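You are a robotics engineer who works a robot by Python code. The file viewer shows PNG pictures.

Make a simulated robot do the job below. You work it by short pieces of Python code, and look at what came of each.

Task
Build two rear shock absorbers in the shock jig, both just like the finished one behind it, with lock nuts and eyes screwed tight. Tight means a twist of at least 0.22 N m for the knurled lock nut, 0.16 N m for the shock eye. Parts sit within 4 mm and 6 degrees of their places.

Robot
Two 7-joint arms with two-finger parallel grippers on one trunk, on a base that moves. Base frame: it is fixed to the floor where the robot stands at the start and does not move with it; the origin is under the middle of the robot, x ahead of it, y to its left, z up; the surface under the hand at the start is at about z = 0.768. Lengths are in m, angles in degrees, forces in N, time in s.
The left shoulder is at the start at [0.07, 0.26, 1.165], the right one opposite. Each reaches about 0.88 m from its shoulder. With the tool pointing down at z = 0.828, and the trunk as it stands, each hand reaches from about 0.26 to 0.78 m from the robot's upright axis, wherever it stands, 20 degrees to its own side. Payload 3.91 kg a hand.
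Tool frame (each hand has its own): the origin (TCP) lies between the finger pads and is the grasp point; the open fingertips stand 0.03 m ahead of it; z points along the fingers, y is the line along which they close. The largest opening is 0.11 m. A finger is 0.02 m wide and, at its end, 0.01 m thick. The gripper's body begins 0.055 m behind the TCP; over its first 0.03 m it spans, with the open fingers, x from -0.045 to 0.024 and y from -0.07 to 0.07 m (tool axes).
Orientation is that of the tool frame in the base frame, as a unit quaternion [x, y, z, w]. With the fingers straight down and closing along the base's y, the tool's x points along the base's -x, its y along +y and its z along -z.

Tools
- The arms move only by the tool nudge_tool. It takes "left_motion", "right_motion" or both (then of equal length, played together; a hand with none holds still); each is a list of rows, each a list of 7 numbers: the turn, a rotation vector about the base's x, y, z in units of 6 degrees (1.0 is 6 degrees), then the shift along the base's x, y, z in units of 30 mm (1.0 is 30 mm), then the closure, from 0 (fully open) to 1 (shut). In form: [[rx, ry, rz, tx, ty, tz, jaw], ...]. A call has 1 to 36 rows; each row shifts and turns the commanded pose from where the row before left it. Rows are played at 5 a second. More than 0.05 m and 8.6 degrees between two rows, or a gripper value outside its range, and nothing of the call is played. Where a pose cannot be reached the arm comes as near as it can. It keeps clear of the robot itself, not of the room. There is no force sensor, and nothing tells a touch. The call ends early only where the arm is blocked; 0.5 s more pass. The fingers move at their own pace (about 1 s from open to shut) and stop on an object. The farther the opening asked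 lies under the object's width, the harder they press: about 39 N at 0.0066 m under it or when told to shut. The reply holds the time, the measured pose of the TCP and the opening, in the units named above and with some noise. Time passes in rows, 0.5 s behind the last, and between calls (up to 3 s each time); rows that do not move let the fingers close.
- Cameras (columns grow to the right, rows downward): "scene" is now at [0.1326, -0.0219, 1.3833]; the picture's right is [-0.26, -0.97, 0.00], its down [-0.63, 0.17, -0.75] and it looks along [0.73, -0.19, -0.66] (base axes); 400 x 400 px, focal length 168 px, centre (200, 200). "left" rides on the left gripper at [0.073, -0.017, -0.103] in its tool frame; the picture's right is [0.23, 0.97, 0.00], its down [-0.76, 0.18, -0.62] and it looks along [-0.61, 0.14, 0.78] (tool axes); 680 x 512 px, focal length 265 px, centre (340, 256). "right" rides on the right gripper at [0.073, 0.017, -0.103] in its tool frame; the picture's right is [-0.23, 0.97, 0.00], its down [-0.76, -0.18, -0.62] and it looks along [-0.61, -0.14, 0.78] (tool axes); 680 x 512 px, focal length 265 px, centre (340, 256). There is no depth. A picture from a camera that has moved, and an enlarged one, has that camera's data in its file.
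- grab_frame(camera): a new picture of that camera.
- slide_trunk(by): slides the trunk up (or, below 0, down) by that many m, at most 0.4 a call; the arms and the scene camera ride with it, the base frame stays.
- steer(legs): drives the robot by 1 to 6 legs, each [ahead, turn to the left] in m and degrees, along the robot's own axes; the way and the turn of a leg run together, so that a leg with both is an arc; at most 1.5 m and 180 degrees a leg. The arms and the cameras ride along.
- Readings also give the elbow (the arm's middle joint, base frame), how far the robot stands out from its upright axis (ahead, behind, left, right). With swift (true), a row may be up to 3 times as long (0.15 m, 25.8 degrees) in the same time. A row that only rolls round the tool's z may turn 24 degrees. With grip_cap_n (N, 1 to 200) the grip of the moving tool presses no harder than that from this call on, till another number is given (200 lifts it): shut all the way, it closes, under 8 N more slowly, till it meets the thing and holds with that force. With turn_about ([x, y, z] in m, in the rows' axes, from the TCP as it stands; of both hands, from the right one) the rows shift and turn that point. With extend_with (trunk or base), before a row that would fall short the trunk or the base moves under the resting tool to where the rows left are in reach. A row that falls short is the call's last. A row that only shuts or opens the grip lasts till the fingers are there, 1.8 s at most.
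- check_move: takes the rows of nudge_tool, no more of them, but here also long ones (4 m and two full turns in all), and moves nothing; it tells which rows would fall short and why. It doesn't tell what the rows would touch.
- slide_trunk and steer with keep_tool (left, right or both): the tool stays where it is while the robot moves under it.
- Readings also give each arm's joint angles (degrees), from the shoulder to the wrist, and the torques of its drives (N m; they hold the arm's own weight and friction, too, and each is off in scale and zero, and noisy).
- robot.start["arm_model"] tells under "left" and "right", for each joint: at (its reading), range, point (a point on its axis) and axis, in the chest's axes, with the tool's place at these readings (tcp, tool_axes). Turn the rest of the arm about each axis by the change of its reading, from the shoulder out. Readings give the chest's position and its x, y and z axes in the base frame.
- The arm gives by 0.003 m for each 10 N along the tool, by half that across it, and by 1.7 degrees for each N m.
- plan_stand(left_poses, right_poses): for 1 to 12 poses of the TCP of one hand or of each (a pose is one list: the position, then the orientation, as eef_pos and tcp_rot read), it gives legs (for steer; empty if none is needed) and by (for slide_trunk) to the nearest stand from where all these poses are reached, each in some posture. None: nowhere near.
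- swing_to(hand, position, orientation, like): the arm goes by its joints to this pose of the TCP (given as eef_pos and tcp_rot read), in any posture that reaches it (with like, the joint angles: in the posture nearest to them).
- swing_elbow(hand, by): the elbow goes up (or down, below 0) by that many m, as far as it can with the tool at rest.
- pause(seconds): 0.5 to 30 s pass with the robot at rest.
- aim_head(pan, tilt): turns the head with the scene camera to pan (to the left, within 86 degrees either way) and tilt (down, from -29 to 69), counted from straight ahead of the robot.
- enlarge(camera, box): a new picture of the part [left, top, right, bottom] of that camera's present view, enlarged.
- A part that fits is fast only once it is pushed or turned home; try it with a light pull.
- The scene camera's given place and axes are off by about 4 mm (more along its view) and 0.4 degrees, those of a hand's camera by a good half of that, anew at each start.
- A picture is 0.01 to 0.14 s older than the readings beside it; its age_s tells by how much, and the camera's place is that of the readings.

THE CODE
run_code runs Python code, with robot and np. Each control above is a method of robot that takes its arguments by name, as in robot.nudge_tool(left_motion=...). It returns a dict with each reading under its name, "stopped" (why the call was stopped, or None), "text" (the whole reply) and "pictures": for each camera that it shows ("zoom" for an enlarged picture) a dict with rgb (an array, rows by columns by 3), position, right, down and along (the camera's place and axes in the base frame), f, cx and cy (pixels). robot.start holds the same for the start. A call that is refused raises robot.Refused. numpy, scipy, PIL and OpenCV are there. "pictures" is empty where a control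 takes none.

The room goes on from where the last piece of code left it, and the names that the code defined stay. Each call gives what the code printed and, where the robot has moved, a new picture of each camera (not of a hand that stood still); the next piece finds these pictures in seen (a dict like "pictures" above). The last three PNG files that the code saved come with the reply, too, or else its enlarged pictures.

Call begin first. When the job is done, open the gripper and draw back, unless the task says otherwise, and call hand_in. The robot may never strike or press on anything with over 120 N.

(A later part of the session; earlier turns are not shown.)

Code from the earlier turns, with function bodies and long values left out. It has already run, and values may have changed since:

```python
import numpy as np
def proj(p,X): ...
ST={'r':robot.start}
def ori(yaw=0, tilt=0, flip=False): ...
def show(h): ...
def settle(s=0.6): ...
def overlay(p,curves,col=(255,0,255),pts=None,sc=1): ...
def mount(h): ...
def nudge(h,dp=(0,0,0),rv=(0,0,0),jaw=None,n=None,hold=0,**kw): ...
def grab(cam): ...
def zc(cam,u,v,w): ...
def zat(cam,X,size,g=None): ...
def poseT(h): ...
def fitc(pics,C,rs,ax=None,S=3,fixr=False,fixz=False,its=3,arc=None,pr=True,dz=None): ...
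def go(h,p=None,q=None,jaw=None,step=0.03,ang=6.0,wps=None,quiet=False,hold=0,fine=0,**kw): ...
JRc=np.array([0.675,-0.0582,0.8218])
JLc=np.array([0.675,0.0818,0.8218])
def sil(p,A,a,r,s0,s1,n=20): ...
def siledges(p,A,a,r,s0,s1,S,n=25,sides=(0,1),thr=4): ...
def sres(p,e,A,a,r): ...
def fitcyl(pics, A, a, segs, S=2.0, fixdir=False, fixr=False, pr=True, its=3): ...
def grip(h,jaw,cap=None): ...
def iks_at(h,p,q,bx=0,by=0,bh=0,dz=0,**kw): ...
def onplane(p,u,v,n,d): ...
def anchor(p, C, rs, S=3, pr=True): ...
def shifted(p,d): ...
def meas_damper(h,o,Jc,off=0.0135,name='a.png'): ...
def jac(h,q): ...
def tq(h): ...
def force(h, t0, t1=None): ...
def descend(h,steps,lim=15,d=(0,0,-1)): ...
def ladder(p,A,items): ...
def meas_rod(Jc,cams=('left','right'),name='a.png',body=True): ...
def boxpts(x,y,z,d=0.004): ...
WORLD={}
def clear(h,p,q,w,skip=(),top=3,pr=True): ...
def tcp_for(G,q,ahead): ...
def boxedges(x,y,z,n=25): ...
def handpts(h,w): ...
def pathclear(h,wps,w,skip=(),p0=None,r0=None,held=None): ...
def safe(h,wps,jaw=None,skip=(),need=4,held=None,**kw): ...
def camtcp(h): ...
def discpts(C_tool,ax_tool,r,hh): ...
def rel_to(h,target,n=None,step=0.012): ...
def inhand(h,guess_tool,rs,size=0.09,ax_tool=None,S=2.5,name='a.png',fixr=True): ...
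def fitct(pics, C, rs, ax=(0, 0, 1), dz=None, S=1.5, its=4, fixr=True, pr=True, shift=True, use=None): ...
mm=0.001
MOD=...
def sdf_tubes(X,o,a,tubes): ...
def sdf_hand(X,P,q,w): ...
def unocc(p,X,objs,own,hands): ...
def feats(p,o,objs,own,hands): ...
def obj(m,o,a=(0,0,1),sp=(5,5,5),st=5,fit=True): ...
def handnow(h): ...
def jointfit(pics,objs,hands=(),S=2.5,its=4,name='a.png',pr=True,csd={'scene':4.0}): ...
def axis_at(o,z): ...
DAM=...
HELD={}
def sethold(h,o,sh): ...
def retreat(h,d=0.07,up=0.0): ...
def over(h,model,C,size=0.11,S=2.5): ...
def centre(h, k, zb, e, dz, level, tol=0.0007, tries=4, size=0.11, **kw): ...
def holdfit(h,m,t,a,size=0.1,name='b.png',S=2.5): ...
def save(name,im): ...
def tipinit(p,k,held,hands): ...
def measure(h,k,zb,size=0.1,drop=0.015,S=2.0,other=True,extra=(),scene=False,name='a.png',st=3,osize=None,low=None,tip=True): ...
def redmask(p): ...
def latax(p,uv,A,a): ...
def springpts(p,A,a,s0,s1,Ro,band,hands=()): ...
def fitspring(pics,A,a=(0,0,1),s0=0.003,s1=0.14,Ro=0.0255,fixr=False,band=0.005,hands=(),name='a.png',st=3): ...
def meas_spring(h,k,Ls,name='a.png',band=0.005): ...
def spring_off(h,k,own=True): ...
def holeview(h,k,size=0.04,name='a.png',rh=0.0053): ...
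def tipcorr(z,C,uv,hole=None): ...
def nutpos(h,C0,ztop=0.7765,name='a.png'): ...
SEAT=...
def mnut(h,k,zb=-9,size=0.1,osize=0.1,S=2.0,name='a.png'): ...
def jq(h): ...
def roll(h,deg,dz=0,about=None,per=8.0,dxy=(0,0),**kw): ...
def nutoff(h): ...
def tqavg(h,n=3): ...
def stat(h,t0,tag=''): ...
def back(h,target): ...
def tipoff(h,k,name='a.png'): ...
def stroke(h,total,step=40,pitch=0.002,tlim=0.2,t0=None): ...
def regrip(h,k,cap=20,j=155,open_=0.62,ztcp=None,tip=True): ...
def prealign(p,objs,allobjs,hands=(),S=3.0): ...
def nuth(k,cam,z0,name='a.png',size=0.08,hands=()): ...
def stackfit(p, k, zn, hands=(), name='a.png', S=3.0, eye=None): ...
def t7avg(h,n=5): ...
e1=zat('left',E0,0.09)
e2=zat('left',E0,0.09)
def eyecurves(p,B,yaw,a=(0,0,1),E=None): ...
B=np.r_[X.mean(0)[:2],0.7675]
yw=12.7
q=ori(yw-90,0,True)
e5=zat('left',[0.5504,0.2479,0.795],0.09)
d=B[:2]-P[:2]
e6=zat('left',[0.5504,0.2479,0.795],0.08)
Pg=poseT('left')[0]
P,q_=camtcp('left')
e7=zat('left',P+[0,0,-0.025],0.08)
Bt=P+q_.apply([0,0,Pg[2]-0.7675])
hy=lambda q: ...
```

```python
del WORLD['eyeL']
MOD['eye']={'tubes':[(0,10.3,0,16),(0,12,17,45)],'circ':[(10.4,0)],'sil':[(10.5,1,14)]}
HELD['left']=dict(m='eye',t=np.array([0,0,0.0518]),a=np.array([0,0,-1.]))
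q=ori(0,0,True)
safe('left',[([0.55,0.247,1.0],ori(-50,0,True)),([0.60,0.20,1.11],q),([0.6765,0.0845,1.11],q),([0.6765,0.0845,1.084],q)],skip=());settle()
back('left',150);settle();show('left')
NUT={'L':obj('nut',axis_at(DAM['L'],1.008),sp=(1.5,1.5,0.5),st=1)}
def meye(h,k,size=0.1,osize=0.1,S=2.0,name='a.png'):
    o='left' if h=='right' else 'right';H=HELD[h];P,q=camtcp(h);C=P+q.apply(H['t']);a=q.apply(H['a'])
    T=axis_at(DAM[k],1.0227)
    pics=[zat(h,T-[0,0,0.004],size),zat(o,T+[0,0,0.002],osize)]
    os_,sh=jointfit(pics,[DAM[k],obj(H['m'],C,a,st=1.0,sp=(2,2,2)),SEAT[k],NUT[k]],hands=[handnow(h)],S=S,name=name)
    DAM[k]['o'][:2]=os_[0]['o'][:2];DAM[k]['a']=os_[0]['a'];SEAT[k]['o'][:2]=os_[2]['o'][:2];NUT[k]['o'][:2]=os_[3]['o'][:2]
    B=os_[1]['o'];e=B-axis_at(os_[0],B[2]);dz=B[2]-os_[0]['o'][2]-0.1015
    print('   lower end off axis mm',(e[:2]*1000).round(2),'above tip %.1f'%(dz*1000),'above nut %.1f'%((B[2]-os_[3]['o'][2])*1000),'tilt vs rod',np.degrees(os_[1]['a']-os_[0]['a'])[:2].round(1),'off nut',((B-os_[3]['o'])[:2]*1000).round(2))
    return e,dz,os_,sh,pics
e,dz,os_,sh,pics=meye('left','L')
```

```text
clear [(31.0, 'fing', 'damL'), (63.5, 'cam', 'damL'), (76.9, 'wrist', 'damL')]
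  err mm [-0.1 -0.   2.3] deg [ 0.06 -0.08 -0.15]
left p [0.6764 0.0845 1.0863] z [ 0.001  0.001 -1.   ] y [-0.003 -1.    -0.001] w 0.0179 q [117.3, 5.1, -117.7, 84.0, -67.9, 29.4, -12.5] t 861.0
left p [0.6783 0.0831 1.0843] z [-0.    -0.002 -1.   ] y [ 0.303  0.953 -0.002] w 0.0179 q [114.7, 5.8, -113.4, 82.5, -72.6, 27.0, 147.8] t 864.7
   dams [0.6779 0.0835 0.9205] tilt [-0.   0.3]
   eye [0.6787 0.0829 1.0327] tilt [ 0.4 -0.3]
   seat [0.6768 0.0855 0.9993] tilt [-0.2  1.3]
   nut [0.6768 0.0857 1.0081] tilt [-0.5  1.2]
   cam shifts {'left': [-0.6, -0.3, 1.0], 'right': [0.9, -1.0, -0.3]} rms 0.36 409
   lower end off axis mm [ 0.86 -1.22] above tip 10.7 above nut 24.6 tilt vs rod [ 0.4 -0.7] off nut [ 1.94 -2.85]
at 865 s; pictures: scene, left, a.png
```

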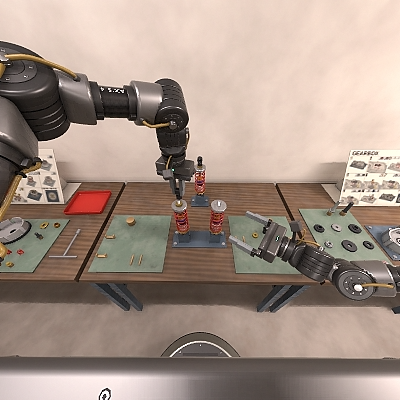

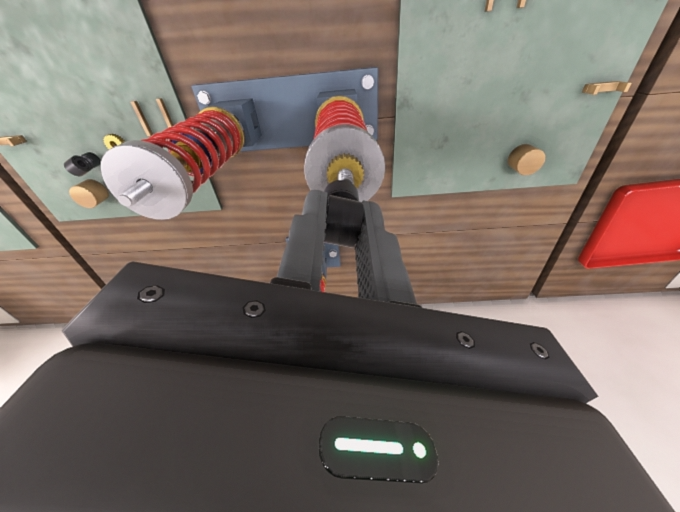

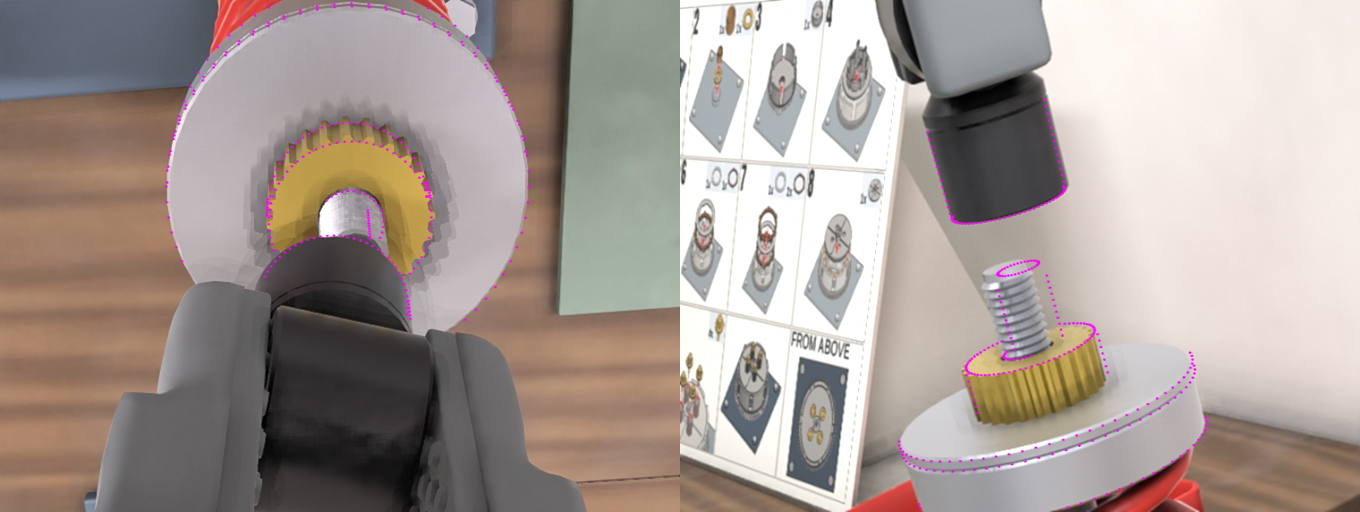

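```python
MOD['top']={'tubes':[(0,4.7,0,14.2),(0,12.3,-9,0),(0,29.0,-21,-9)],'circ':[(3.9,14.7),(12.6,0),(29.1,-9.5),(29.1,-11.3),(29.1,-21)],'sil':[(4.7,2,12),(12.9,-8,-1)]}
TOP={'L':obj('top',os_[3]['o'],[0,0.017,1],sp=(2,2,0.4),st=0.7)}
def meye(h,k,size=0.1,osize=0.1,S=2.0,name='a.png'):
    o='left' if h=='right' else 'right';H=HELD[h];P,q=camtcp(h);C=P+q.apply(H['t']);a=q.apply(H['a'])
    T=axis_at(TOP[k],1.0227)
    pics=[zat(h,T-[0,0,0.004],size),zat(o,T+[0,0,0.002],osize)]
    os_,sh=jointfit(pics,[TOP[k],obj(H['m'],C,a,st=1.0,sp=(2,2,2))],hands=[handnow(h)],S=S,name=name)
    TOP[k]['o'][:2]=os_[0]['o'][:2];TOP[k]['a']=os_[0]['a']
    B=os_[1]['o'];e=B-axis_at(os_[0],B[2]);dz=B[2]-os_[0]['o'][2]
    print('   lower end off axis mm',(e[:2]*1000).round(2),'above tip %.1f'%(dz*1000-14.7),'above nut %.1f'%(dz*1000),'tilt vs rod',np.degrees(os_[1]['a']-os_[0]['a'])[:2].round(1))
    return e,dz,os_,sh,pics
nudge('left',[-0.0019,0.0031,-0.006],n=3);settle();show('left')
e,dz,os_,sh,pics=meye('left','L')
```

```text
left p [0.6745 0.087  1.0789] z [ 0.    -0.001 -1.   ] y [ 0.303  0.953 -0.001] w 0.0179 q [114.1, 6.6, -113.2, 84.0, -72.4, 25.9, 148.5] t 866.3
   top [0.6765 0.0874 1.0079] tilt [0.3 1.7]
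   eye [0.6751 0.0878 1.0268] tilt [ 0.9 -0.1]
   cam shifts {'left': [0.0, 0.4, 0.6], 'right': [-0.2, -0.9, 0.2]} rms 0.34 387
   lower end off axis mm [-1.42 -0.21] above tip 4.2 above nut 18.9 tilt vs rod [ 0.6 -1.8]
at 866 s; pictures: scene, left, a.png
```

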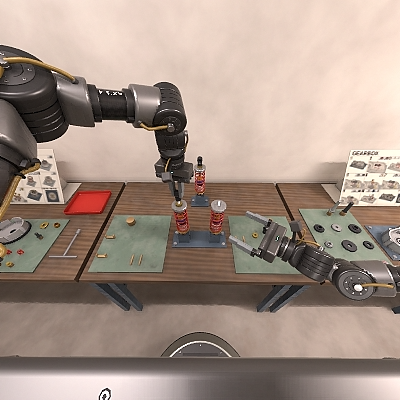

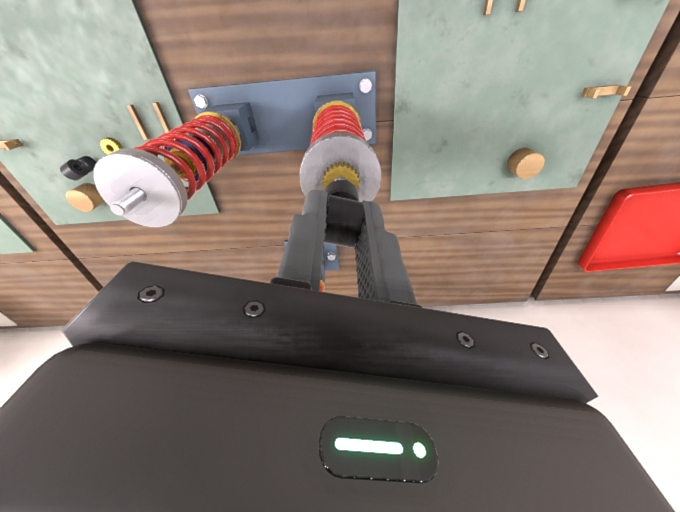

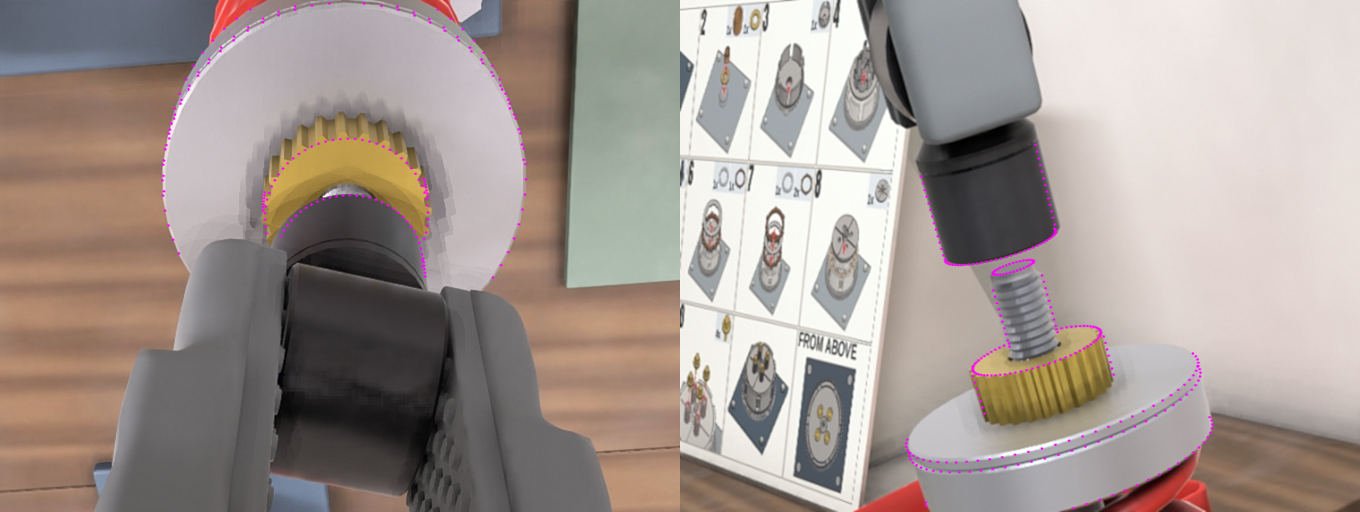

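```python
g=grab('right');u,v=proj(g,[0.676,0.084,0.93]);print(u,v)
a1=zc('right',u,v,300);settle(4);a2=zc('right',u,v,300)
df=np.abs(a1['rgb'].astype(int)-a2['rgb'].astype(int)).sum(2).clip(0,255).astype(np.uint8)
save('a.png',np.hstack([a2['rgb'],np.dstack([df]*3)]))
s1=zat('scene',[0.675,0.012,0.92],0.36)
save('b.png',overlay(s1,[np.array([[0.675,y,z] for z in np.linspace(0.8,1.03,30)]) for y in (0.0818,-0.0582)]))
e,dz,os_,sh,pics=meye('left','L',name=None)
```

```text
333.5773345916717 188.9343098061498
   top [0.6765 0.0876 1.0079] tilt [0.3 1.7]
   eye [0.6751 0.0879 1.0269] tilt [ 0.8 -0.1]
   cam shifts {'left': [0.1, 0.6, 0.5], 'right': [-0.3, -0.8, 0.3]} rms 0.32 393
   lower end off axis mm [-1.5  -0.29] above tip 4.3 above nut 19.0 tilt vs rod [ 0.5 -1.9]
at 870 s; pictures: scene, a.png, b.png
```

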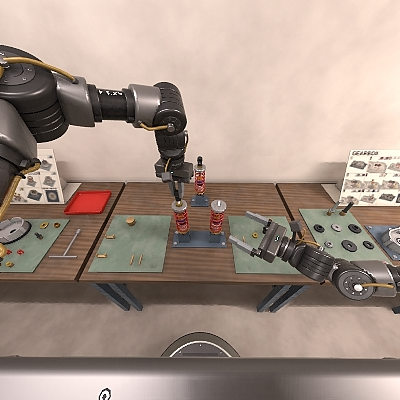

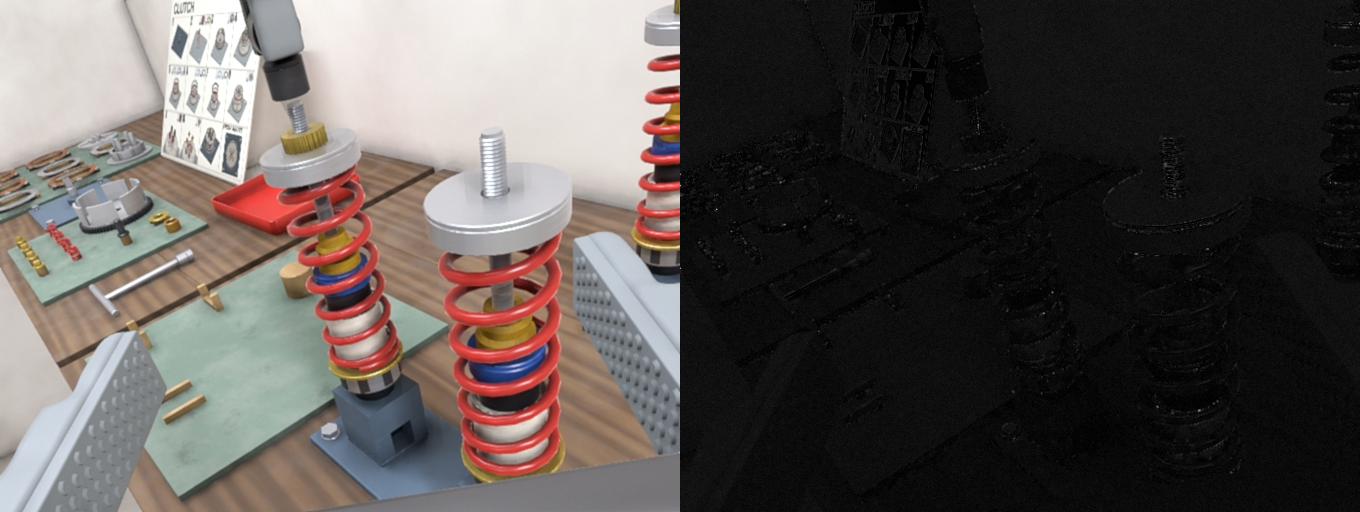

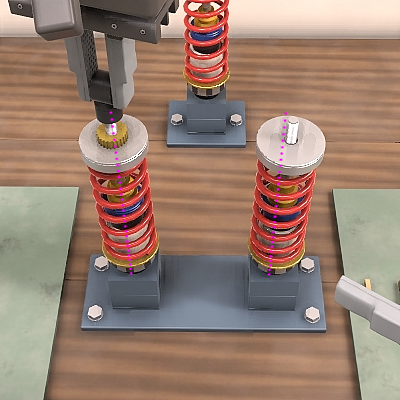

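```python
nudge('left',[0.0014,0.0003,0.003],rv=(-0.6,-0.3,0),n=2,turn_about=[0,0,-0.052]);nudge('left',[0,0,-0.006],n=2);settle();show('left')
e,dz,os_,sh,pics=meye('left','L')
```

```text
left p [0.6764 0.0876 1.0757] z [ 0.009 -0.013 -1.   ] y [ 0.305  0.952 -0.009] w 0.0179 q [113.6, 7.4, -112.9, 84.5, -71.7, 24.8, 148.7] t 872.4
   top [0.6769 0.0874 1.008 ] tilt [0.3 1.8]
   eye [0.6775 0.088  1.0235] tilt [0.1 0.6]
   cam shifts {'left': [-0.3, 1.0, 0.2], 'right': [0.1, -1.2, 0.4]} rms 0.33 372
   lower end off axis mm [0.53 0.1 ] above tip 0.8 above nut 15.5 tilt vs rod [-0.2 -1.2]
at 872 s; pictures: scene, left, a.png
```

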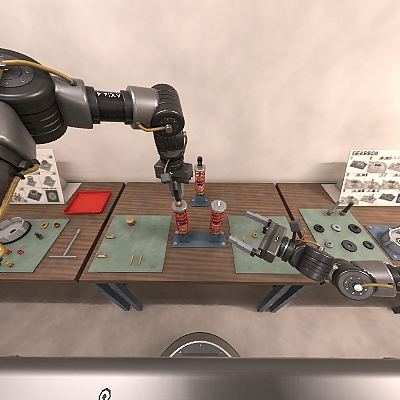

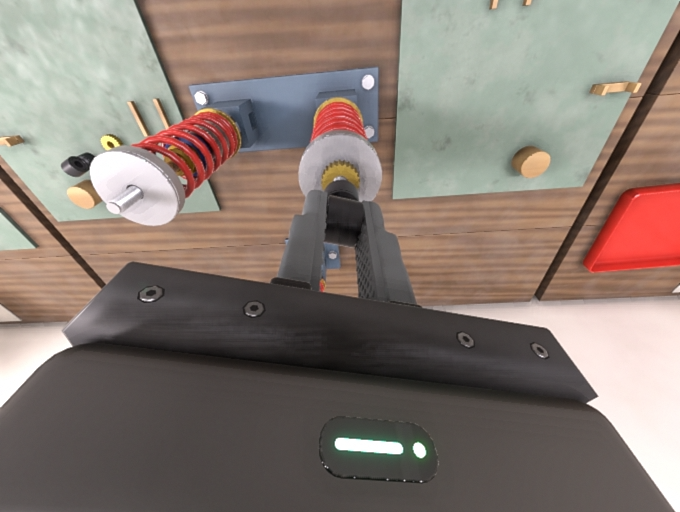

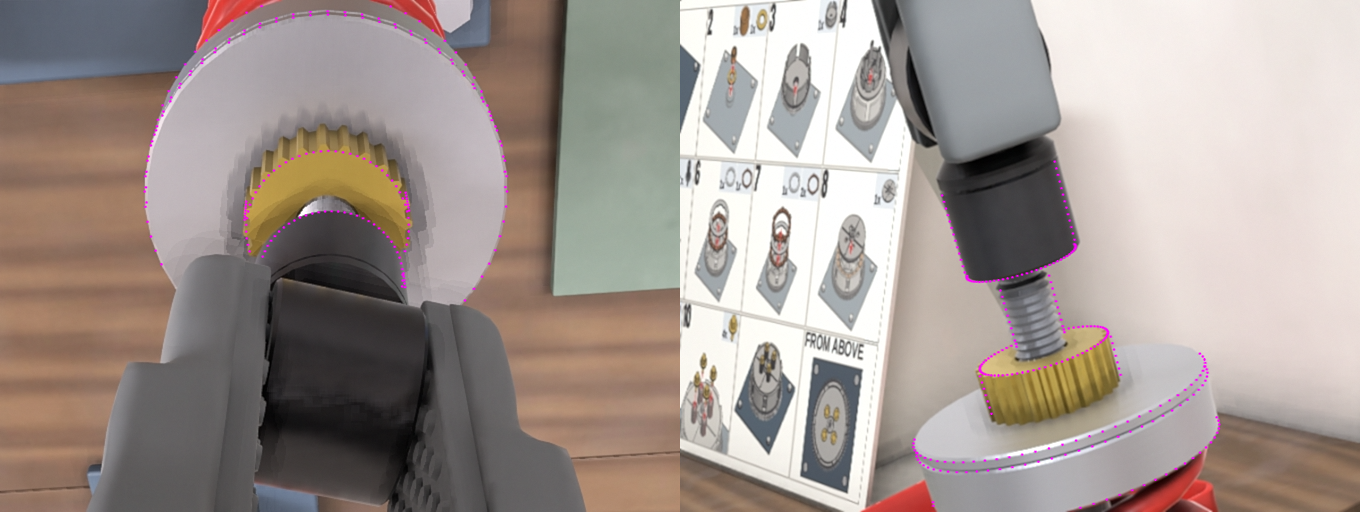

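```python
nudge('left',[-0.0004,-0.0002,-0.002],n=1)
t00=tq('left')
descend('left',[0.0015]*3,lim=3.5)
e,dz,os_,sh,pics=meye('left','L');show('left')
```

```text
cmd 1.5 moved [-0.1 -1.1 -1.6] z 1.0722 F [0. 0. 0.] w 0.0179
 cmd 3.0 moved [ 0.9 -1.5 -2.4] z 1.0714 F [-0.2 -0.  -0.1] w 0.0179
 cmd 4.5 moved [ 0.8 -0.5 -5. ] z 1.0689 F [0.3 0.4 0.8] w 0.0179
   top [0.6775 0.088  1.0077] tilt [0.5 1.7]
   eye [0.6769 0.0877 1.0177] tilt [0.1 0.3]
   cam shifts {'left': [-0.1, 0.6, 1.1], 'right': [-0.1, -0.8, 0.3]} rms 0.34 359
   lower end off axis mm [-0.73 -0.51] above tip -4.7 above nut 10.0 tilt vs rod [-0.4 -1.4]
left p [0.6764 0.0878 1.0689] z [ 0.009 -0.015 -1.   ] y [ 0.303  0.953 -0.011] w 0.0179 q [113.0, 7.3, -112.9, 84.6, -71.5, 24.2, 148.9] t 874.6
at 875 s; pictures: scene, left, a.png
```

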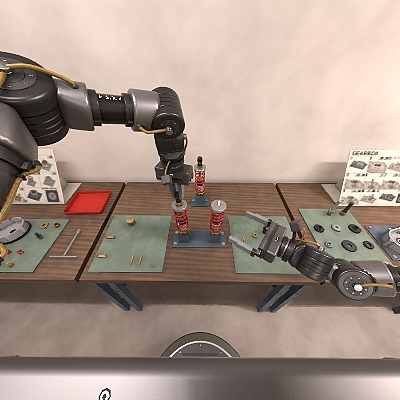

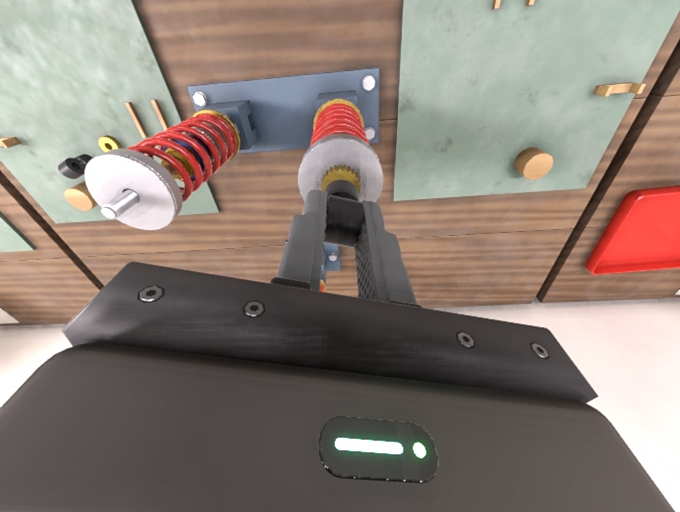

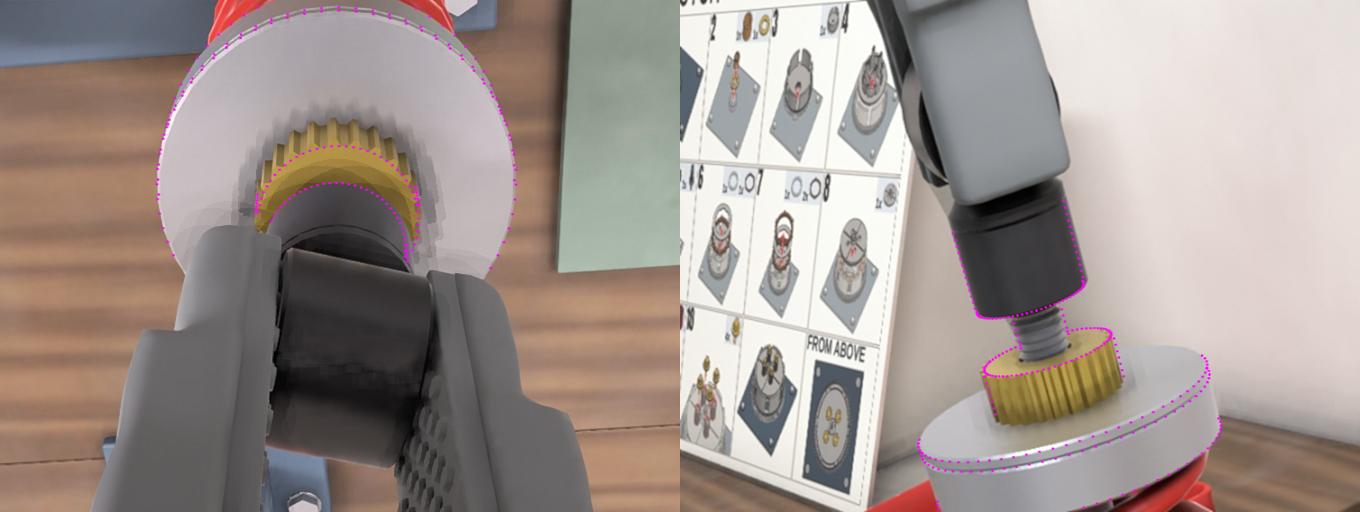

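```python
nudge('left',[-0.0015,-0.005,-0.001],rv=(0.8,0.45,0),n=4,turn_about=[0,0,-0.052]);settle(0.5)
t00=tq('left');show('left')
descend('left',[0.0015]*6,lim=3.5)
TOP['L']['o'][:2]=[0.676,0.083];TOP['L']['a']=np.array([0,0.005,1.])
e,dz,os_,sh,pics=meye('left','L');show('left')
```

```text
left p [0.6747 0.0814 1.0687] z [ 0.    -0.005 -1.   ] y [ 0.303  0.953 -0.005] w 0.0179 q [112.8, 6.2, -113.0, 83.6, -72.0, 24.8, 148.9] t 876.1
 cmd 1.5 moved [ 0.3  0.4 -2. ] z 1.0668 F [0. 0. 0.] w 0.0179
 cmd 3.0 moved [ 0.2  0.1 -3.8] z 1.0649 F [ 1.7 -1.1 -1. ] w 0.0179
 cmd 4.5 moved [ 0.3 -0.1 -3.8] z 1.0649 F [ 0.8 -1.1 -3.9] w 0.0179
   top [0.6761 0.0819 1.0079] tilt [-0.1 -0. ]
   eye [0.6753 0.0826 1.0137] tilt [ 0.5 -0.4]
   cam shifts {'left': [-0.3, 0.9, 1.0], 'right': [0.2, -1.0, -0.2]} rms 0.34 346
   lower end off axis mm [-0.74  0.69] above tip -8.9 above nut 5.8 tilt vs rod [ 0.6 -0.3]
left p [0.6749 0.0813 1.0649] z [-0.    -0.002 -1.   ] y [ 0.302  0.953 -0.002] w 0.0179 q [112.5, 6.1, -113.0, 83.6, -71.9, 24.5, 148.9] t 877.3
at 877 s; pictures: scene, left, a.png
```

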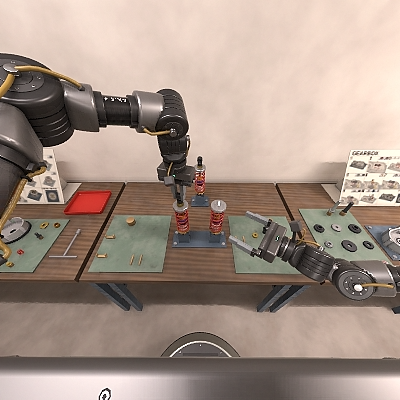

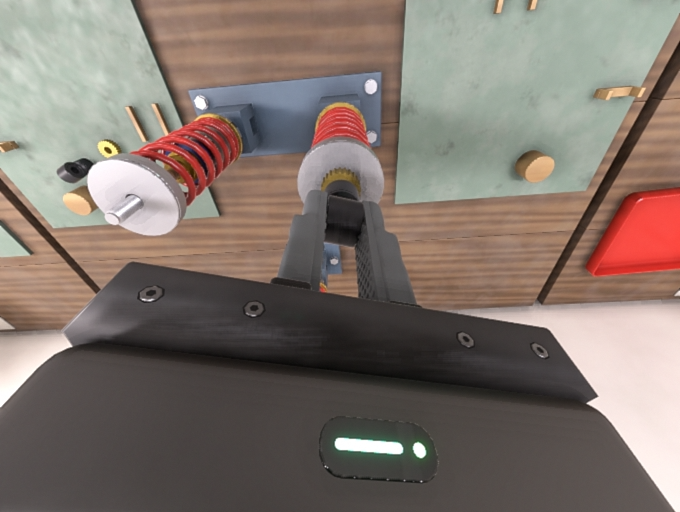

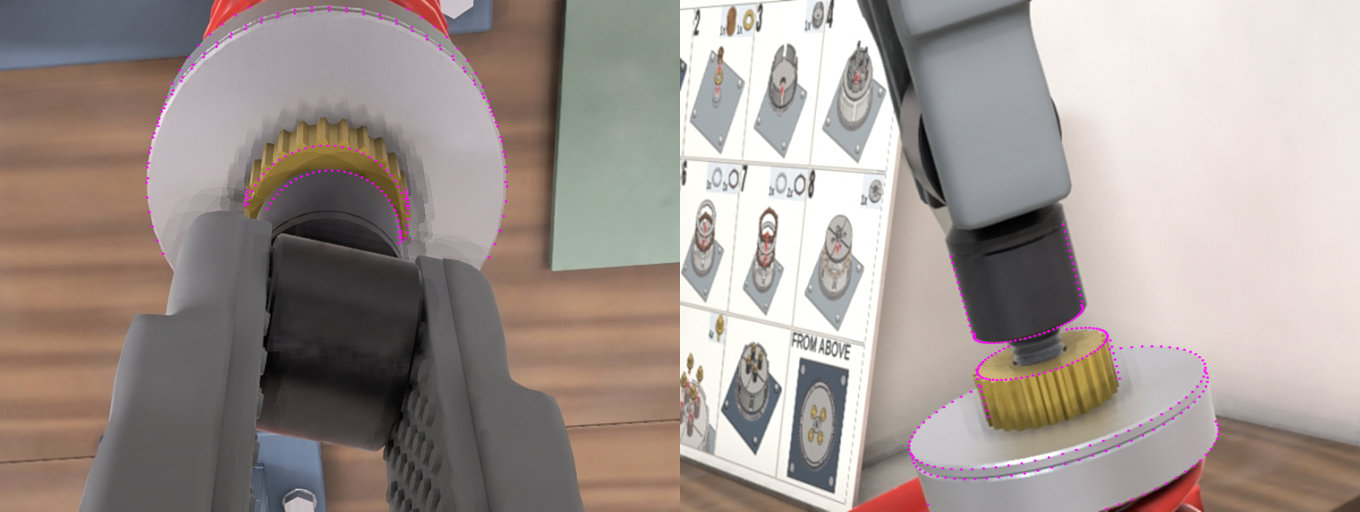

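```python
nudge('left',[0.0003,0.0003,-0.0005],n=1)
done=stroke('left',300,step=50,pitch=0.00125,t0=t00,tlim=0.15)
e,dz,os_,sh,pics=meye('left','L');show('left')
```

```text
50 j7 102.5 P [0.6756 0.0814 1.0657] F [ 2.   0.5 -6.5] t7 -0.01 w 0.0179 
100 j7 56.1 P [0.6758 0.0818 1.0653] F [ 4.6  1.3 -7.3] t7 -0.01 w 0.0179 
150 j7 7.1 P [0.6756 0.0817 1.0654] F [ 3.9  1.  -6.9] t7 -0.02 w 0.0179 
200 j7 -43.1 P [0.6745 0.0819 1.0652] F [ 3.7  0.6 -4.9] t7 0.03 w 0.0179 
250 j7 -93.2 P [0.6752 0.0812 1.065 ] F [ 3.4  1.7 -5.4] t7 -0.02 w 0.0179 
300 j7 -141.6 P [0.6749 0.0827 1.0646] F [ 3.7  2.5 -5.8] t7 -0.04 w 0.0179 
   top [0.6759 0.0837 1.008 ] tilt [0.  0.2]
   eye [0.675  0.0833 1.0131] tilt [ 0.5 -0.3]
   cam shifts {'left': [-0.3, -0.3, 0.3], 'right': [0.3, -0.1, -0.0]} rms 0.34 362
   lower end off axis mm [-0.89 -0.39] above tip -9.6 above nut 5.1 tilt vs rod [ 0.5 -0.6]
left p [0.6749 0.0827 1.0646] z [ 0.001 -0.006 -1.   ] y [-0.676  0.737 -0.005] w 0.0179 q [121.6, 1.8, -131.0, 88.0, -50.7, 32.8, -141.6] t 888.9
at 889 s; pictures: scene, left, a.png
```

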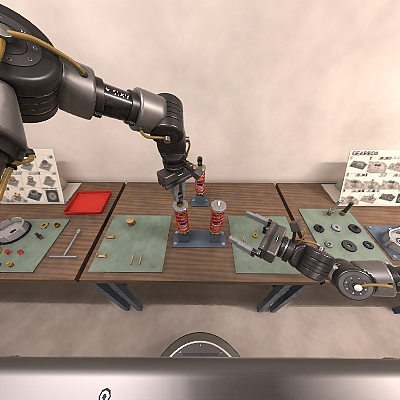

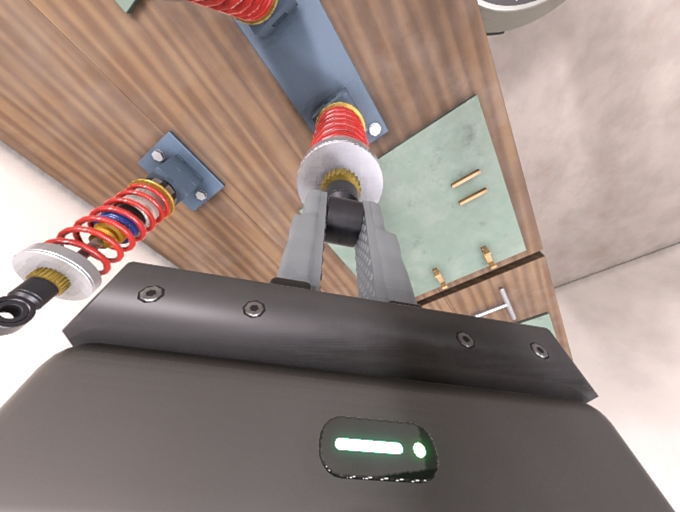

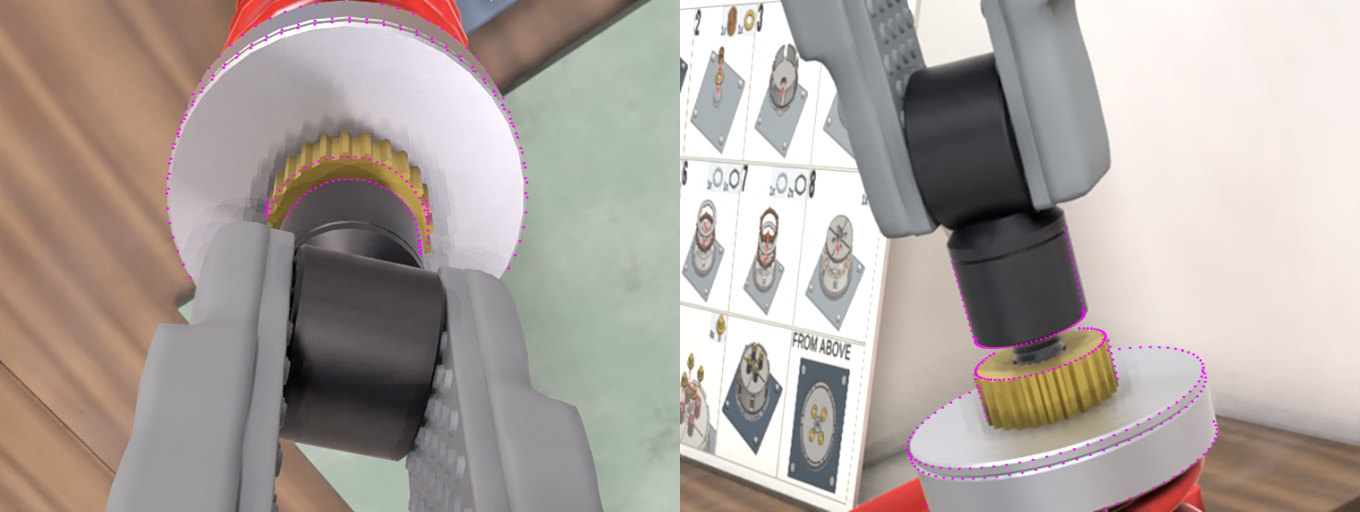

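```python
def topoff(h,k,zg=1.045,name=None):
    p=zat(h,axis_at(TOP[k],1.008),0.11);E=obj('eye',axis_at(TOP[k],1.010),fit=False)
    os_,sh=jointfit([p],[dict(TOP[k],sp=np.array([4,4,0.2])*mm,st=np.radians(0.3)),E],hands=[handnow(h)],S=5,name=name,pr=False,csd={h:0.1})
    J=np.r_[(JRc if k=='R' else JLc)[:2]+np.array([0.0005,0]),0.79];O=os_[0]['o'];a=(O-J)/np.linalg.norm(O-J)
    TOP[k]['o'][:2]=O[:2];TOP[k]['a']=a
    G=axis_at(TOP[k],zg);P,q=camtcp(h);A=P+q.apply([0,0,1.])*(P[2]-zg)
    print('  top',O[:2],'TCP',P,'off mm',((G-A)[:2]*1000).round(1))
    return (G-A)[:2]
def rollz(h,d):
    P,q=poseT(h);return nudge(h,[0,0,0],-q.apply([0,0,1.])*d,n=int(np.ceil(abs(d)/18)))
def regrip_eye(h,k,ztcp,cap=30,deg=180,name=None):
    nudge(h,[0,0,0.001],n=1)
    grip(h,0.45);rollz(h,deg);settle(0.5)
    d=topoff(h,k,name=name);P,q=poseT(h);rv=np.degrees(np.cross(q.apply([0,0,1.]),[0,0,-1.]))*0.7
    assert np.linalg.norm(d)<0.009
    nudge(h,[d[0]*0.8,d[1]*0.8,ztcp-P[2]],rv,n=2);settle(0.5)
    t0=tq(h);grip(h,1.0,cap=cap);settle(0.5);stat(h,t0)
    assert ST['r'][h+'_grip_width']<0.0195
    P=poseT(h)[0];J=np.array((JRc if k=='R' else JLc)[:2])
    nudge(h,[*(0.8*(J-P[:2])),-0.001],n=2)
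    return t0
t00=regrip_eye('left','L',1.0642,name='b.png')
done=stroke('left',180,step=60,pitch=0.00125,t0=t00,tlim=0.15)
e,dz,os_,sh,pics=meye('left','L');show('left')
```

```text
width 0.061
  top [0.676  0.0827] TCP [0.6745 0.0826 1.0638] off mm [1.5 0.3]
  width 0.018
 j7 29.9 P [0.6758 0.0827 1.0646] F [ 0.3  0.  -0.1] t7 0.03 w 0.018 
60 j7 -25.1 P [0.6757 0.081  1.0643] F [ 1.9  0.7 -1.2] t7 -0.02 w 0.018 
120 j7 -83.3 P [0.6764 0.0818 1.0643] F [ 4.8  1.9 -0.7] t7 -0.03 w 0.018 
180 j7 -142.9 P [0.6764 0.0811 1.064 ] F [ 5.1  0.3 -0.9] t7 0.05 w 0.018 
   top [0.6766 0.0823 1.008 ] tilt [0.4 0.2]
   eye [0.6757 0.0819 1.0125] tilt [ 0.9 -0.1]
   cam shifts {'left': [-0.3, 0.3, 0.4], 'right': [0.2, -0.4, -0.1]} rms 0.34 343
   lower end off axis mm [-0.94 -0.42] above tip -10.2 above nut 4.5 tilt vs rod [ 0.5 -0.3]
left p [0.6764 0.0811 1.064 ] z [-0.004 -0.006 -1.   ] y [-0.676  0.737 -0.001] w 0.018 q [120.6, 2.1, -129.5, 87.0, -52.8, 32.7, -142.9] t 903.6
at 904 s; pictures: scene, b.png, a.png
```

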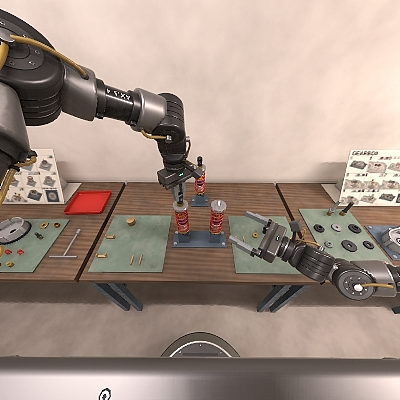

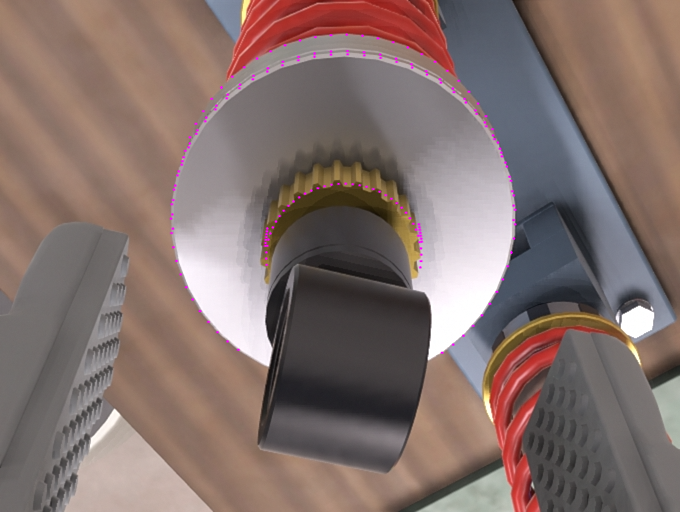

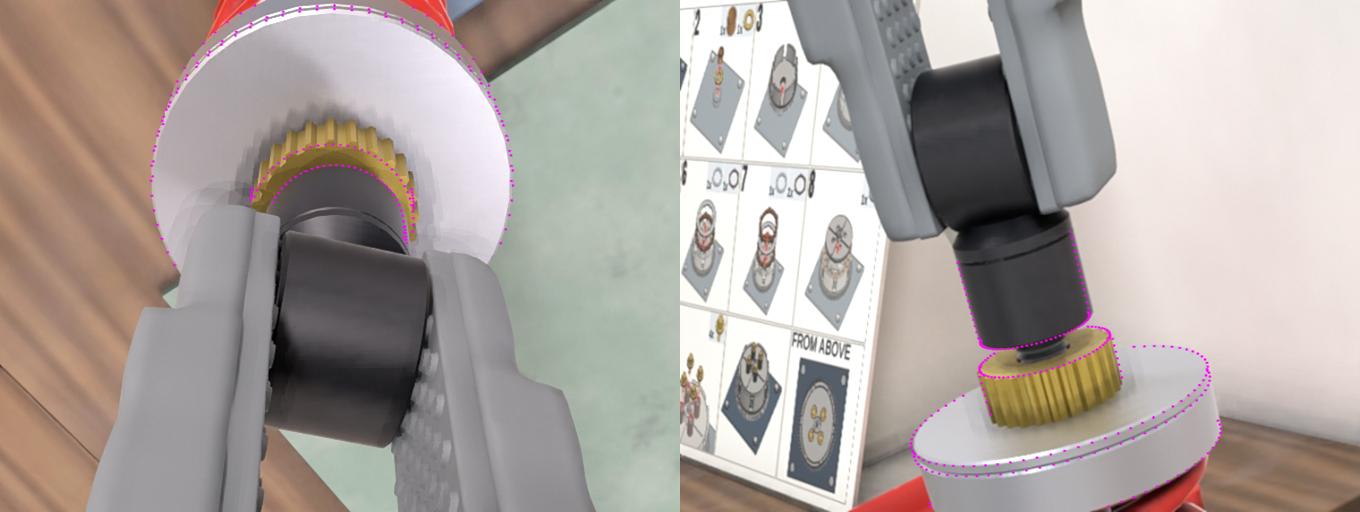

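```python
zt=1.0636
for i in range(4):
    t00=regrip_eye('left','L',zt);zt-=0.000625
    done=stroke('left',180,step=45,pitch=0.00125,t0=t00,tlim=0.13)
    e,dz,os_,sh,pics=meye('left','L')
    if done<179: break
show('left')
```

```text
width 0.0605
  top [0.6757 0.0827] TCP [0.676  0.0819 1.0648] off mm [-0.3  1.1]
  width 0.018
 j7 29.3 P [0.6757 0.0816 1.0633] F [ 0.1 -0.2 -0.4] t7 -0.02 w 0.018 
45 j7 -11.9 P [0.6749 0.081  1.0625] F [ 0.4  0.9 -3.6] t7 -0.06 w 0.018 
90 j7 -52.9 P [0.6744 0.0817 1.0638] F [ 3.6  1.9 -1.8] t7 0.00 w 0.018 
135 j7 -98.3 P [0.6758 0.0834 1.0633] F [ 2.7  0.7 -1.8] t7 0.00 w 0.018 
180 j7 -142.3 P [0.6754 0.0822 1.0624] F [ 4.6  0.7 -1.7] t7 -0.01 w 0.018 
   top [0.6757 0.0828 1.008 ] tilt [0.1 0.2]
   eye [0.6748 0.0824 1.0118] tilt [ 0.4 -0.3]
   cam shifts {'left': [-0.3, 0.1, 0.3], 'right': [0.4, -0.1, -0.1]} rms 0.33 331
   lower end off axis mm [-0.92 -0.47] above tip -10.9 above nut 3.8 tilt vs rod [ 0.3 -0.5]
  width 0.0607
  top [0.6764 0.0827] TCP [0.6757 0.0833 1.0628] off mm [ 0.6 -0.3]
  width 0.0178
 j7 29.7 P [0.6758 0.0823 1.063 ] F [-0.8  0.  -0.4] t7 0.02 w 0.0178 
45 j7 -11.4 P [0.6756 0.0811 1.0625] F [ 1.   0.9 -0.9] t7 0.04 w 0.0178 
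90 j7 -53.0 P [0.6753 0.0816 1.0628] F [ 3.2  1.5 -2.2] t7 0.01 w 0.0178 
135 j7 -98.2 P [0.6743 0.0828 1.0619] F [ 4.5  0.7 -2.3] t7 0.02 w 0.0178 
180 j7 -142.7 P [0.6746 0.0818 1.0626] F [ 3.4  1.4 -1.3] t7 0.07 w 0.0178 
   top [0.6757 0.0832 1.0079] tilt [-0.   0.1]
   eye [0.6747 0.0831 1.011 ] tilt [ 0.6 -0.2]
   cam shifts {'left': [-0.1, 0.1, 1.1], 'right': [0.2, -0.4, -0.1]} rms 0.35 330
   lower end off axis mm [-1.01 -0.13] above tip -11.6 above nut 3.1 tilt vs rod [ 0.6 -0.3]
  width 0.0606
  top [0.6742 0.0827] TCP [0.6729 0.0819 1.0633] off mm [1.1 1.1]
  width 0.0179
 j7 29.3 P [0.6745 0.0816 1.0617] F [ 0.5 -0.5 -0.2] t7 0.02 w 0.0179 
45 j7 -12.0 P [0.6752 0.0833 1.0629] F [ 1.6  0.8 -1.5] t7 -0.03 w 0.0179 
90 j7 -53.3 P [0.6754 0.0816 1.0621] F [ 5.   1.1 -1.7] t7 0.07 w 0.0179 
135 j7 -98.4 P [0.6766 0.0829 1.0623] F [ 4.1  1.7 -2.2] t7 0.05 w 0.0179 
180 j7 -142.2 P [0.6753 0.0823 1.0612] F [ 4.8  1.3 -2.4] t7 0.07 w 0.0179 
   top [0.6756 0.083  1.0079] tilt [0.2 0.4]
   eye [0.6747 0.0825 1.0105] tilt [ 0.6 -0.1]
   cam shifts {'left': [-0.5, 0.2, 0.6], 'right': [0.3, -0.3, -0.3]} rms 0.34 332
   lower end off axis mm [-0.89 -0.51] above tip -12.1 above nut 2.6 tilt vs rod [ 0.4 -0.5]
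  width 0.0604
  top [0.6752 0.0822] TCP [0.6753 0.0832 1.0625] off mm [-0.1 -1. ]
  width 0.0178
 j7 30.0 P [0.6752 0.082  1.0617] F [ 0.5 -0.3  1.8] t7 0.03 w 0.0178 
45 j7 -11.9 P [0.6752 0.0815 1.0614] F [ 1.   0.4 -4.5] t7 0.10 w 0.0178 
90 j7 -53.0 P [0.676  0.0804 1.0618] F [ 4.9  0.8 -3.2] t7 0.00 w 0.0178 
135 j7 -98.5 P [0.6756 0.0826 1.0612] F [ 3.6 -0.3 -3. ] t7 0.07 w 0.0178 
180 j7 -143.3 P [0.6765 0.0824 1.0609] F [ 3.1  1.3 -2. ] t7 0.05 w 0.0178 
   top [0.6766 0.083  1.008 ] tilt [0.1 0.1]
   eye [0.6758 0.0827 1.0098] tilt [ 0.7 -0. ]
   cam shifts {'left': [-0.7, -0.0, 0.2], 'right': [0.6, -0.2, -0.1]} rms 0.34 350
   lower end off axis mm [-0.84 -0.31] above tip -12.9 above nut 1.8 tilt vs rod [ 0.6 -0.1]
left p [0.6765 0.0824 1.0609] z [-0.003 -0.005 -1.   ] y [-0.675  0.738 -0.002] w 0.0178 q [120.0, 2.5, -128.9, 87.1, -53.6, 32.0, -143.3] t 970.2
at 970 s; pictures: scene, a.png
```

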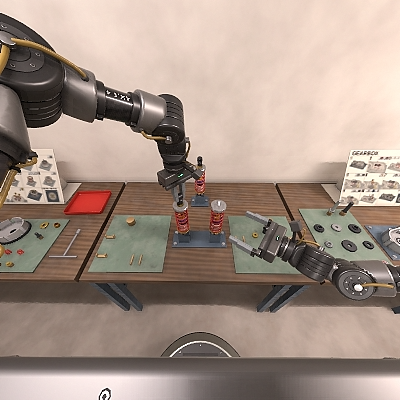

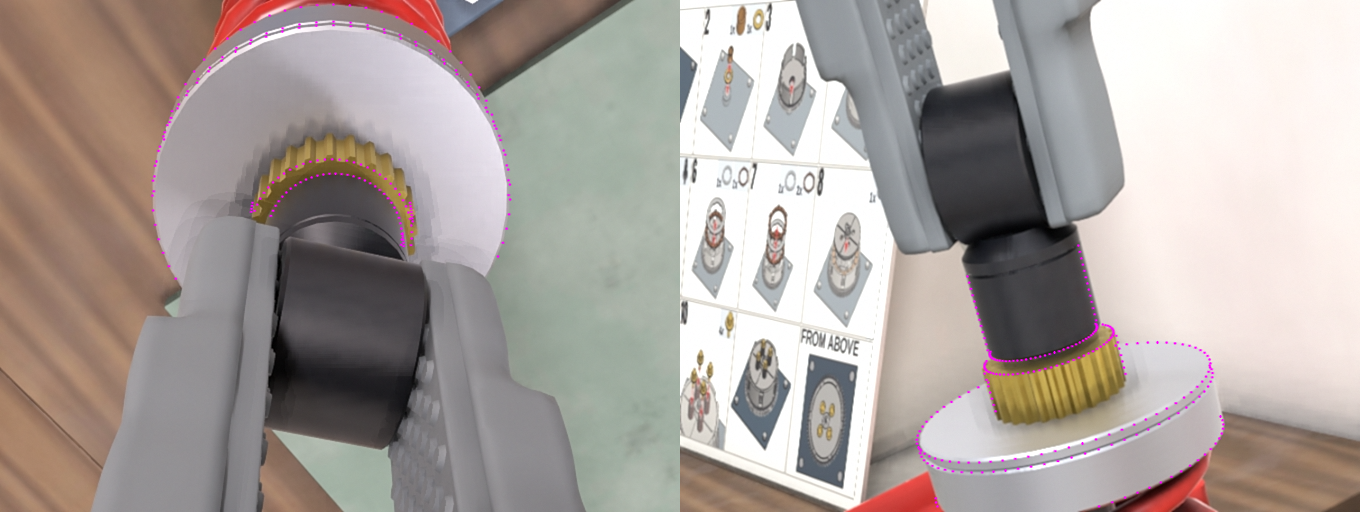

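```python
def stroke2(h,total,step=12,pitch=0.00125,tlim=0.09,zero=0.02):
    done=0;sg=-1 if h=='left' else 1;L=[]
    while done<total-1:
        s=min(step,total-done);roll(h,-s,dz=-pitch*s/360);done+=s;t=sg*(tq(h)[6]-zero);L.append(round(t,2))
        if t>tlim or ST['r']['stopped']: break
    print('  turned',done,'torques',[float(x) for x in L],'yaw of y %.1f'%hy(poseT(h)[1]),'j7',jq(h)[6],poseT(h)[0],ST['r']['stopped'] or '')
    return done
for i in range(3):
    t00=regrip_eye('left','L',zt);zt-=0.000625
    done=stroke2('left',180,tlim=0.11)
    e,dz,os_,sh,pics=meye('left','L')
    if done<179: break
show('left')
```

```text
width 0.0601
  top [0.6755 0.0835] TCP [0.6758 0.0835 1.0625] off mm [-0.3  0.5]
  width 0.018
 j7 29.2 P [0.6762 0.0819 1.0622] F [-0.6 -0.1 -0.7] t7 0.04 w 0.018 
  turned 180 torques [0.06, 0.04, 0.02, 0.05, 0.03, 0.04, 0.05, 0.04, 0.06, 0.03, 0.01, 0.06, 0.06, 0.06, 0.02] yaw of y 132.5 j7 -141.4 [0.6733 0.0817 1.0607] 
   top [0.6755 0.0833 1.0079] tilt [0.2 0.5]
   eye [0.6736 0.0806 1.0086] tilt [-0.1 -0.1]
   cam shifts {'left': [-0.5, 0.6, 1.3], 'right': [0.6, -0.4, -0.4]} rms 0.35 275
   lower end off axis mm [-1.88 -2.72] above tip -14.0 above nut 0.7 tilt vs rod [-0.3 -0.6]
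  width 0.0606
  top [0.6752 0.0803] TCP [0.6742 0.0809 1.06  ] off mm [ 0.8 -0.8]
  width 0.0179
 j7 30.3 P [0.6747 0.0815 1.0613] F [ 0.3 -0.6 -0. ] t7 0.04 w 0.0179 
  turned 48 torques [0.04, 0.04, 0.09, 0.22] yaw of y -95.2 j7 -13.7 [0.674  0.0813 1.0612] 
   top [0.675 0.081 1.008] tilt [ 0.3 -0. ]
   eye [0.6742 0.0803 1.0094] tilt [0.3 0.5]
   cam shifts {'left': [0.2, 0.1, 0.6], 'right': [-0.2, -0.1, -0.5]} rms 0.31 336
   lower end off axis mm [-0.77 -0.68] above tip -13.3 above nut 1.4 tilt vs rod [-0.   0.5]
left p [0.674  0.0813 1.0612] z [ 0.008 -0.004 -1.   ] y [-0.091 -0.996  0.003] w 0.0179 q [116.8, 4.3, -122.3, 86.6, -61.2, 28.0, -13.7] t 1003.7
at 1004 s; pictures: scene, left, a.png
```

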